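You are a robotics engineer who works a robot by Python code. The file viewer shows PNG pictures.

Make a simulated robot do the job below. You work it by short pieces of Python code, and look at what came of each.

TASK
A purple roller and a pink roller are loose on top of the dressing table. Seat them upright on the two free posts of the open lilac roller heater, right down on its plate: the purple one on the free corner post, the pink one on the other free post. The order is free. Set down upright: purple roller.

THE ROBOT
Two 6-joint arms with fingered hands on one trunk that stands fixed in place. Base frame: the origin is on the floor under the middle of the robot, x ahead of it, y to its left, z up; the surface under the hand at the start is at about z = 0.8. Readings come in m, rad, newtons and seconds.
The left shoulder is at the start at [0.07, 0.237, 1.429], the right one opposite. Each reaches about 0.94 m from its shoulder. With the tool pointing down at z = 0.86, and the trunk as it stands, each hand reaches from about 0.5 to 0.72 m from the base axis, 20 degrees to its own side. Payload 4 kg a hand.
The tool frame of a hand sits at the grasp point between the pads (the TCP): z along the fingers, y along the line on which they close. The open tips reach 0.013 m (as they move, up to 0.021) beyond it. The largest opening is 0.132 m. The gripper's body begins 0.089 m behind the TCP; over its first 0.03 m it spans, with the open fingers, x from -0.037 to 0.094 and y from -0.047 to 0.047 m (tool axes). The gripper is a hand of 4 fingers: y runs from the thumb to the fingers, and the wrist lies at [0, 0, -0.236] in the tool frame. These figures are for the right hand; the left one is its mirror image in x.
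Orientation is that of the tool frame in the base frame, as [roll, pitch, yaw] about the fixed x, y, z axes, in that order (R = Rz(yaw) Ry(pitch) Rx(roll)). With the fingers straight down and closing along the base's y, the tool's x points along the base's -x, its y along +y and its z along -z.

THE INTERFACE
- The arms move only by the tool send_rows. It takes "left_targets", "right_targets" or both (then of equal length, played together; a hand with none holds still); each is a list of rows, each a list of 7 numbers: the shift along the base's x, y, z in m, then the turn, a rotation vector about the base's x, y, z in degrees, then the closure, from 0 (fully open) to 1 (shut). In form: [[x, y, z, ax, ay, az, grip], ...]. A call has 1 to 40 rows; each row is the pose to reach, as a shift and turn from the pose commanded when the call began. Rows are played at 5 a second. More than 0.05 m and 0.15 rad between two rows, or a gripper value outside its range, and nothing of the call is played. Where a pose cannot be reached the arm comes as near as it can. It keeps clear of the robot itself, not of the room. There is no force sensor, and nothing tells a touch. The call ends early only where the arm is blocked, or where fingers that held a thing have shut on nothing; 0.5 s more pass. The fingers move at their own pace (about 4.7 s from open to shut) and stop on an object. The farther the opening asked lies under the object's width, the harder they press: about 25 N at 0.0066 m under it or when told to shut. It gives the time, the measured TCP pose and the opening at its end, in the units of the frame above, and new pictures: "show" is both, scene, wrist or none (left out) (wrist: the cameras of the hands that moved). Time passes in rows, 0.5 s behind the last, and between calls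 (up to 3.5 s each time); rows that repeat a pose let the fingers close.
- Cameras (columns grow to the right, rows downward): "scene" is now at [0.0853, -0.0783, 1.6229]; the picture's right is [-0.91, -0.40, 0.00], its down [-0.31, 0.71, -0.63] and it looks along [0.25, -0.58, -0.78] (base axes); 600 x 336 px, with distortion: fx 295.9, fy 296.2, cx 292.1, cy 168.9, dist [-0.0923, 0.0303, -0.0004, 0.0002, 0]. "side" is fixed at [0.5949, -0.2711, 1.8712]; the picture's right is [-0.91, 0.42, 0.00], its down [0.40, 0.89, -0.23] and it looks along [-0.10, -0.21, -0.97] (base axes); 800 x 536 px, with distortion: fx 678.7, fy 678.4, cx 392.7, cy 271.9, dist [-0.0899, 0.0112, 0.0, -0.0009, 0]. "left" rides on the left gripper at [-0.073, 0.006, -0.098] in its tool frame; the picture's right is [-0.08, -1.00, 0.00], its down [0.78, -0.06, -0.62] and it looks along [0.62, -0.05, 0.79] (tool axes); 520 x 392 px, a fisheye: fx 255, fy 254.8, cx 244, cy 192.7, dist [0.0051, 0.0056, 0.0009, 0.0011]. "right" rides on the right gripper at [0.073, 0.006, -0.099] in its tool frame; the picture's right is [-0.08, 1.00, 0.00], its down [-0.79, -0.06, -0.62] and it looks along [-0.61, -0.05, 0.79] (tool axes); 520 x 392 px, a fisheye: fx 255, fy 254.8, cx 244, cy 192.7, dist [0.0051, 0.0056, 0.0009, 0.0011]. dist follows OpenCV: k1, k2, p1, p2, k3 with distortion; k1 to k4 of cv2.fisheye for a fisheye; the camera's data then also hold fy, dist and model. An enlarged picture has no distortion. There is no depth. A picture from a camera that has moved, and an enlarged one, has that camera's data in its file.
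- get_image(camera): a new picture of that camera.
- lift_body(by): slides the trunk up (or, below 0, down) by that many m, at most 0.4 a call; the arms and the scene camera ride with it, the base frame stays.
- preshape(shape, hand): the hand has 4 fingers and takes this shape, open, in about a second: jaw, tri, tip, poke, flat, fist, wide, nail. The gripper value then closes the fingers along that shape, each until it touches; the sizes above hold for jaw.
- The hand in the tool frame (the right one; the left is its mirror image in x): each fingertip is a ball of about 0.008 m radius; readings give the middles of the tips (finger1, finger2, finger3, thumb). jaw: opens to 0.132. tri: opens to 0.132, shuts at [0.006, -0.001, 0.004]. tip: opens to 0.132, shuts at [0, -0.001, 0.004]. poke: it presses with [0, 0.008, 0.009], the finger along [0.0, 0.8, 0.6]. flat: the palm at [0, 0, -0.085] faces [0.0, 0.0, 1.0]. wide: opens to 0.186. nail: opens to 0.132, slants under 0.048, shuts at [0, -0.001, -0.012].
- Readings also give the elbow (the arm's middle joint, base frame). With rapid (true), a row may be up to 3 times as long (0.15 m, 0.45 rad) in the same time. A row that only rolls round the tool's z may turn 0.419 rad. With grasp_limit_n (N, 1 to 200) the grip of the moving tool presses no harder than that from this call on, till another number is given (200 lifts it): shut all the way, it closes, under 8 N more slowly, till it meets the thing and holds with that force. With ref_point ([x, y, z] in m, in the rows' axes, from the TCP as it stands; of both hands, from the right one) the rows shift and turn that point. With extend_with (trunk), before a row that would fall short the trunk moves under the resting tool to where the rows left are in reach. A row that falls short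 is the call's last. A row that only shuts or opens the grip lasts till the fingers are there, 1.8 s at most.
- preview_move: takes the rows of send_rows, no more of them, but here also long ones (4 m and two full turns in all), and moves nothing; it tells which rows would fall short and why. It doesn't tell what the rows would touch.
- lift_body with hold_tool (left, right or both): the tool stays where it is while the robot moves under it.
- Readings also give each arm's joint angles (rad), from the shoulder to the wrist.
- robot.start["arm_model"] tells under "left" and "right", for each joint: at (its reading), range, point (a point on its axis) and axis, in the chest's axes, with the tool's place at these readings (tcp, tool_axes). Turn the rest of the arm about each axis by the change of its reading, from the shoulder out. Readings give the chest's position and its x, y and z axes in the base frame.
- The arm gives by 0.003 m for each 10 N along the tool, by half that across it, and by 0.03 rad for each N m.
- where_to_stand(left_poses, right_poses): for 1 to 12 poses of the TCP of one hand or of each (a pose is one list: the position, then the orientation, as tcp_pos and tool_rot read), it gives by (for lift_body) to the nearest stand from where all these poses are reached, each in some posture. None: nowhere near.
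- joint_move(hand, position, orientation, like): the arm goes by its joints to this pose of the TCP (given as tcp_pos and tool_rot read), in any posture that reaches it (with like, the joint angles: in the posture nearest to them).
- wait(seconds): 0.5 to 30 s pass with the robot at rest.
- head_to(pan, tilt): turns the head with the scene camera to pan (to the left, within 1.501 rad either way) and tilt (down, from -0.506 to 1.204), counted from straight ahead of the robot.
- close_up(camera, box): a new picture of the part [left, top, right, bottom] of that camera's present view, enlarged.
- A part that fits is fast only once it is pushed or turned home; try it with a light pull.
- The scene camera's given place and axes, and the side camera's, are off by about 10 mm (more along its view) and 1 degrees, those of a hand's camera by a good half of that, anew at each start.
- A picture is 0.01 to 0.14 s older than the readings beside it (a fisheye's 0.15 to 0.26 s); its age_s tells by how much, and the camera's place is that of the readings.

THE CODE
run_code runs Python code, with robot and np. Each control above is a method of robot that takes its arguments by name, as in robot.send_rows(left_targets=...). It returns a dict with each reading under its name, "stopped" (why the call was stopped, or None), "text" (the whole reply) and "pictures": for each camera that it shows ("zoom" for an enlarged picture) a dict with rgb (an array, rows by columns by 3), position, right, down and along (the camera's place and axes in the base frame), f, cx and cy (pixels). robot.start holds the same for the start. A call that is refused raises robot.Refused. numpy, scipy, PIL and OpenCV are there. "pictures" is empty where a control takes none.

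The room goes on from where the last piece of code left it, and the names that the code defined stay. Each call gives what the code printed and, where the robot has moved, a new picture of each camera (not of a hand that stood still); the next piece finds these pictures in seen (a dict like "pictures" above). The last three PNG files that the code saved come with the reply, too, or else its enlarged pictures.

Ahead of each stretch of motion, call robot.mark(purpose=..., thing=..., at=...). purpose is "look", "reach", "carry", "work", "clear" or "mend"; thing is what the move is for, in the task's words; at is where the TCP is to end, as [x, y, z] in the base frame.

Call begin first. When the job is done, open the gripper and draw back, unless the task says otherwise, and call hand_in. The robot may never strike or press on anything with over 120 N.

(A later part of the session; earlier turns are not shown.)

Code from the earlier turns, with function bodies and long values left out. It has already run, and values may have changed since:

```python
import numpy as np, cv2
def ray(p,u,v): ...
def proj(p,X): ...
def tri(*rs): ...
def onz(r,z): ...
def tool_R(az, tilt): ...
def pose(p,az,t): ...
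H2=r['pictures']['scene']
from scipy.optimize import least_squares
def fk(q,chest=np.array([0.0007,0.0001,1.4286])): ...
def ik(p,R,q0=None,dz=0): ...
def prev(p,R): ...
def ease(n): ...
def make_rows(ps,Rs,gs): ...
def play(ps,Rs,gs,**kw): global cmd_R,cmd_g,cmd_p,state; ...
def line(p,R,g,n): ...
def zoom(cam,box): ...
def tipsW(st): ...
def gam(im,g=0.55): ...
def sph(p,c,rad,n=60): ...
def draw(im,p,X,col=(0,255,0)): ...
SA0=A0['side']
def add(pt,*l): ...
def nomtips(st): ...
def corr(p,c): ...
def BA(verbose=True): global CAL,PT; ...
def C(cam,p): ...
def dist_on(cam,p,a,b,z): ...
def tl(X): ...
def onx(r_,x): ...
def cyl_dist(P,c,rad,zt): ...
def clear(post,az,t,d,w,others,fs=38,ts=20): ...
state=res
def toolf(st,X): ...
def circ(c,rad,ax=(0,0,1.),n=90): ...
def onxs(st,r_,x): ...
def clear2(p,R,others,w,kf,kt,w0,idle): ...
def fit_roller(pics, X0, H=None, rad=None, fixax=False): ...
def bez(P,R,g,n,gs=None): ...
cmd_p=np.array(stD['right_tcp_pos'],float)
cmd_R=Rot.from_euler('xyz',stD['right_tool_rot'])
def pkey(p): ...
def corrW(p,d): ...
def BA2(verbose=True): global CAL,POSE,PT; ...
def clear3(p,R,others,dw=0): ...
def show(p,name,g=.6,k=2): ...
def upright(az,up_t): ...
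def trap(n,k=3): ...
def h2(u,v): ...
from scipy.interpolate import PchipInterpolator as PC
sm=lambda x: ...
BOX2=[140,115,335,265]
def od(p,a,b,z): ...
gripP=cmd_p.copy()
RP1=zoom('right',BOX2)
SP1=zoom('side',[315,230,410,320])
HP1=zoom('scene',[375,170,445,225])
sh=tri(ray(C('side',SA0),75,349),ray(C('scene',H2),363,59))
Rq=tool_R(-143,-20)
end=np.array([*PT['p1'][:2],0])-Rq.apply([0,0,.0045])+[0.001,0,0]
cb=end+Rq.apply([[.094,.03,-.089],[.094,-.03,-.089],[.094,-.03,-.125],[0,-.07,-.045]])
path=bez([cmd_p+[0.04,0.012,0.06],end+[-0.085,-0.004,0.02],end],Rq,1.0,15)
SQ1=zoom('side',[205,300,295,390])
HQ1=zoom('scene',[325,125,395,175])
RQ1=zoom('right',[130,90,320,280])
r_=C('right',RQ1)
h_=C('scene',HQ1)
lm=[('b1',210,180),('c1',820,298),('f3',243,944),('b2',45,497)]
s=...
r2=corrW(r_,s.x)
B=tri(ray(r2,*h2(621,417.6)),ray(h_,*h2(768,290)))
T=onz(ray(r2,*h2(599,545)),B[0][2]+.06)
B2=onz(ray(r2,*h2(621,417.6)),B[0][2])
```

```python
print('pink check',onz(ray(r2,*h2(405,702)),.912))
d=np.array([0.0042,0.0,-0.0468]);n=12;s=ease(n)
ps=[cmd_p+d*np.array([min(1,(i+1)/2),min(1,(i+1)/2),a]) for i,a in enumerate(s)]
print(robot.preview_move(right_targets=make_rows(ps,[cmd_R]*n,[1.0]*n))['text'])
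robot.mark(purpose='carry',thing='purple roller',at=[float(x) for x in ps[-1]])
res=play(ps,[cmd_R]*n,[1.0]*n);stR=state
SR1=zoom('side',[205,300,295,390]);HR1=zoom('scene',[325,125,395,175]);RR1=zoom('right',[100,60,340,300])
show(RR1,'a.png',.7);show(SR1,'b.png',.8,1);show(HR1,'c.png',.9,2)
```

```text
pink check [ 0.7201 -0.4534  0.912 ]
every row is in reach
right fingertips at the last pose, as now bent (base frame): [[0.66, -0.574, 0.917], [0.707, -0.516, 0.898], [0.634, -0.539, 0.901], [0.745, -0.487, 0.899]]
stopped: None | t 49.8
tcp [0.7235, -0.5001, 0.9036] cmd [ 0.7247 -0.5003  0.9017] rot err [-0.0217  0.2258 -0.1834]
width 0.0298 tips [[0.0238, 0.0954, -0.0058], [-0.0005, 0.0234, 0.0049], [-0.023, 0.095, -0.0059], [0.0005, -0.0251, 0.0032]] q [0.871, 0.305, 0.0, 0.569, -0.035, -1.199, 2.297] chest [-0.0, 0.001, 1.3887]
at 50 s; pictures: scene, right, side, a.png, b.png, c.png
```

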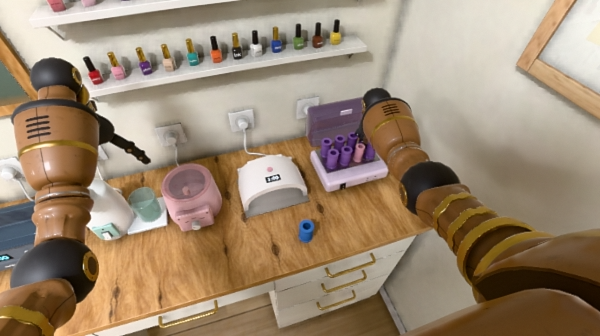

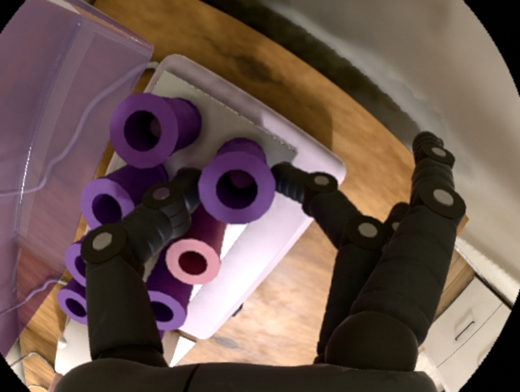

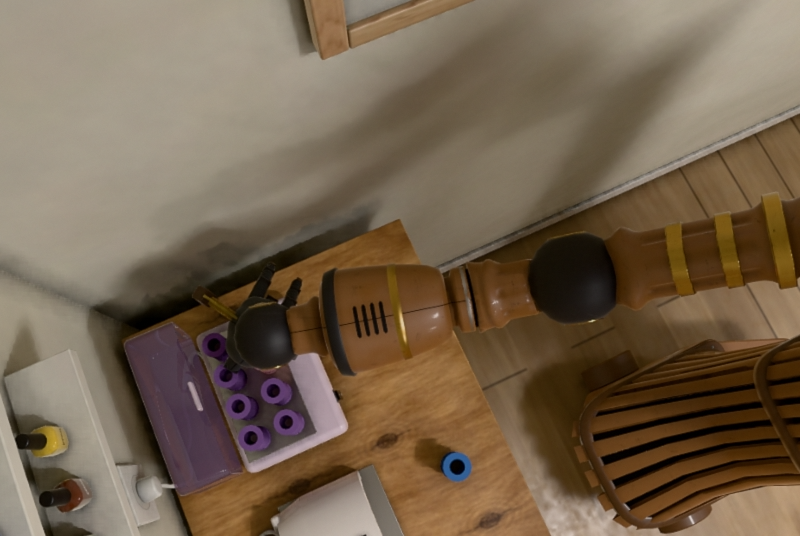

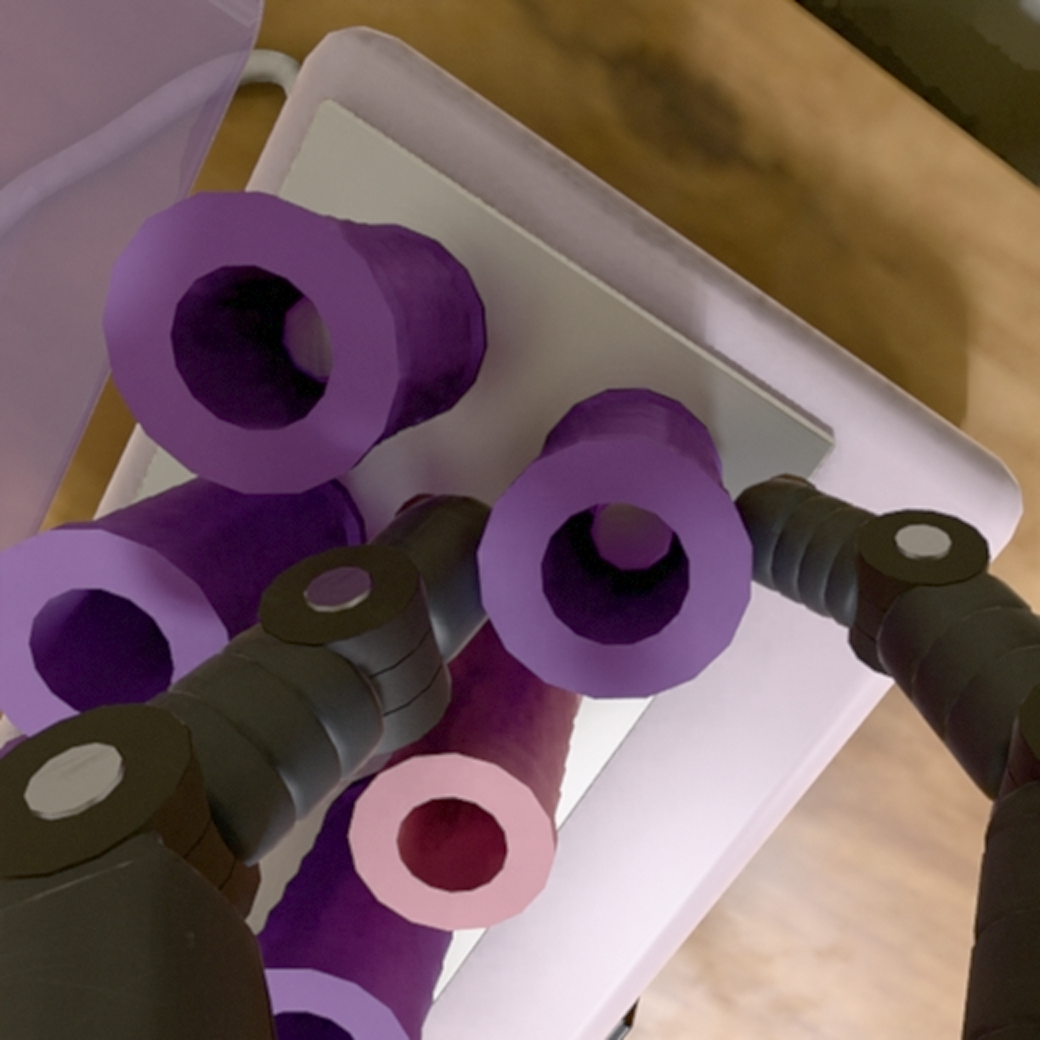

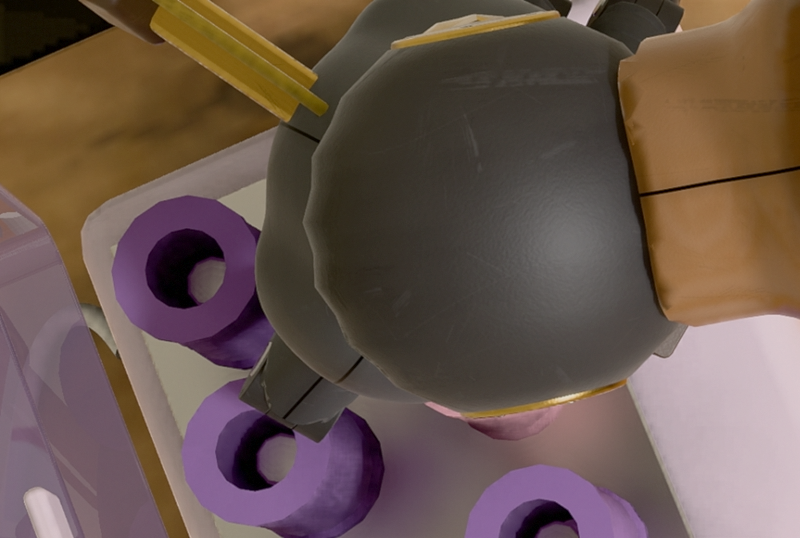

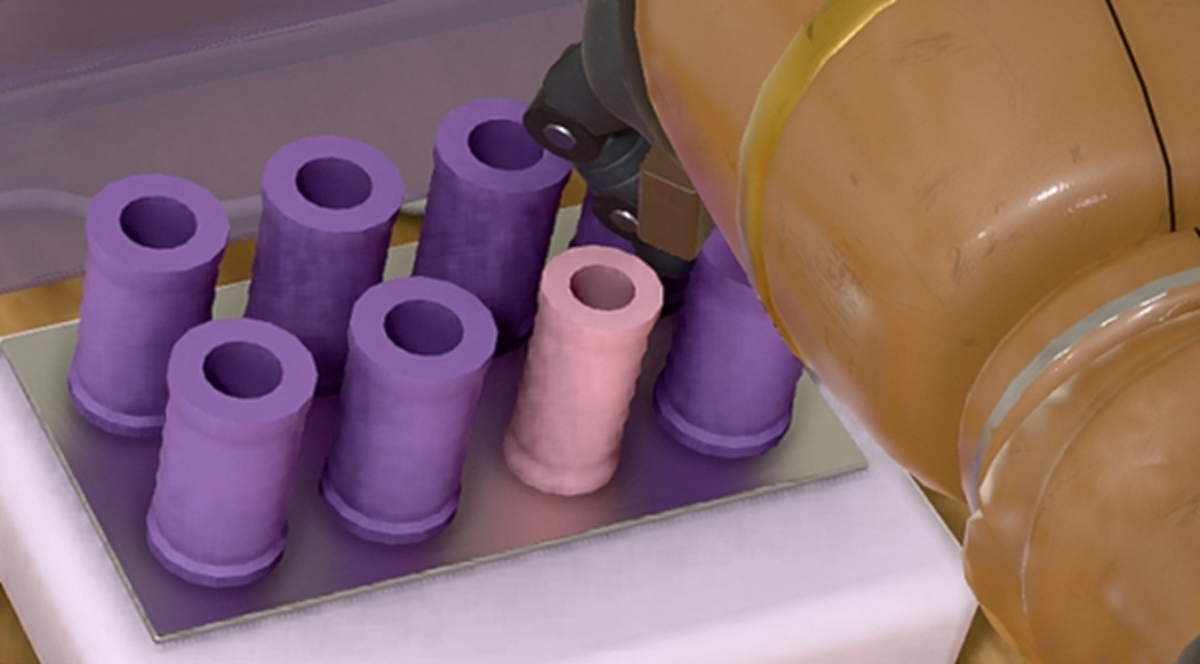

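```python
h_=C('scene',HR1)
def base_z(n,v):
    zs=np.linspace(.84,.87,121);e=[abs(proj(h_,circ([*PT[n][:2],z],.0177))[:,1].max()-h2(0,v)[1]) for z in zs];return zs[int(np.argmin(e))]
zb=[base_z(*a) for a in(('p1',458),('f3',544),('f4',586))];print('base heights',zb)
assert abs(zb[0]-zb[1])<0.0025
end=np.array([0.575,-0.455,1.03]);p0=cmd_p.copy()
robot.mark(purpose='clear',thing='purple roller',at=[float(x) for x in end])
K=PC([0,1,2,3,4,6,9,12,14,15],[p0,p0+[0,0,.004],p0+[0,0,.014],p0+[0,0,.029],p0+[-.002,0,.047],p0+[-.024,.006,.08],p0+[-.082,.024,.11],end+[.018,-.005,-.004],end+[.002,0,0],end])
ps=[K(i) for i in range(16)];gs=[float(x) for x in np.interp(np.arange(16),[4,13],[0.70,0.0])]
print(robot.preview_move(right_targets=make_rows(ps,[cmd_R]*16,gs))['text'])
res=play(ps,[cmd_R]*16,gs);stS=state
SS1=zoom('side',[190,300,350,460]);HS1=zoom('scene',[305,120,400,195])
show(SS1,'b.png',.8,1);show(HS1,'c.png',.9,2)
```

```text
base heights [np.float64(0.85425), np.float64(0.8525), np.float64(0.853)]
every row is in reach
right fingertips at the last pose, as now bent (base frame): [[0.51, -0.528, 1.045], [0.557, -0.471, 1.027], [0.484, -0.494, 1.029], [0.595, -0.441, 1.029]]
stopped: None | t 54.1
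tcp [0.5742, -0.4557, 1.0311] cmd [ 0.575 -0.455  1.03 ] rot err [ 0.043   0.1397 -0.1443]
width 0.1315 tips [[0.0235, 0.1034, -0.0122], [0.0004, 0.074, 0.0048], [-0.0228, 0.1026, -0.0125], [0.0001, -0.0748, 0.0046]] q [0.38, 0.482, 0.0, 1.738, 0.208, -1.897, 2.457] chest [0.0001, 0.0009, 1.3887]
at 54 s; pictures: scene, right, side, b.png, c.png
```

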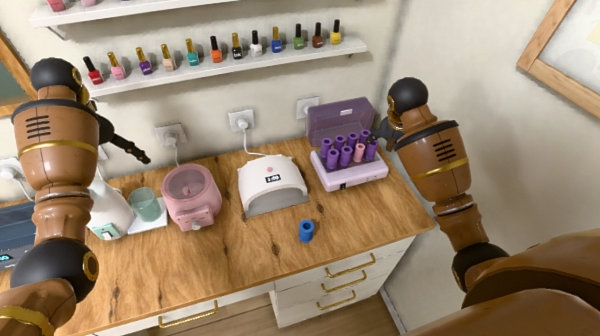

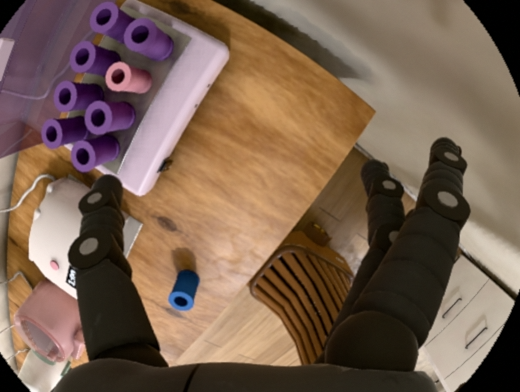

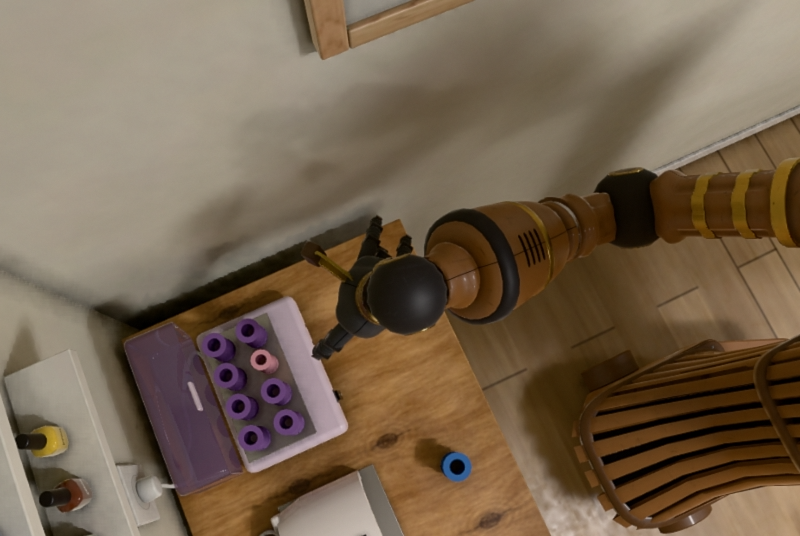

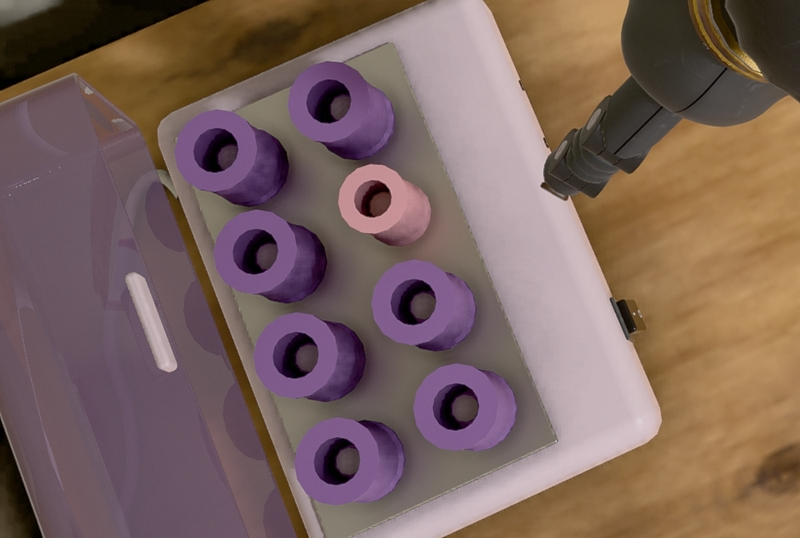

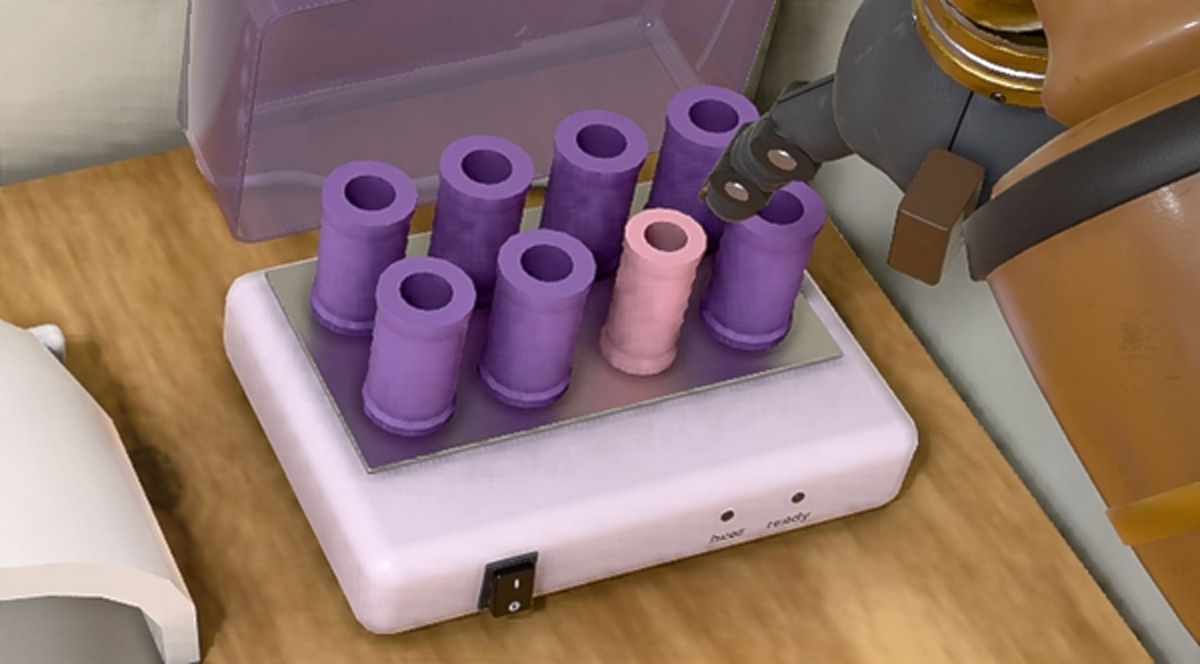

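```python
s_=C('side',SS1);h_=C('scene',HS1)
for nm,a,b in(('purple',(329,101),(778,208)),('pink',(372,199),(665,236)),('f3',(413,302),(546,263)),('f4',(456,407),(426,291))):
    print(nm,tri(ray(s_,*a),ray(h_,*h2(*b))))
print(PT['p1'],PT['p2'])
```

```text
purple (array([ 0.7222, -0.5014,  0.9116]), [4.4001105477016066e-05, 4.400110547725792e-05])
pink (array([ 0.721 , -0.4539,  0.9121]), [0.0001376512866539816, 0.00013765128665393009])
f3 (array([ 0.7215, -0.4059,  0.912 ]), [0.0002363826122187666, 0.0002363826122187018])
f4 (array([ 0.7214, -0.3579,  0.9123]), [0.00014718715700492099, 0.00014718715700498962])
[ 0.7205 -0.5015  0.8873] [ 0.7208 -0.4537  0.8874]
at 54 s; pictures: none, as the robot has not moved
```

Request:
hand_in()

```text
Handed in.
```

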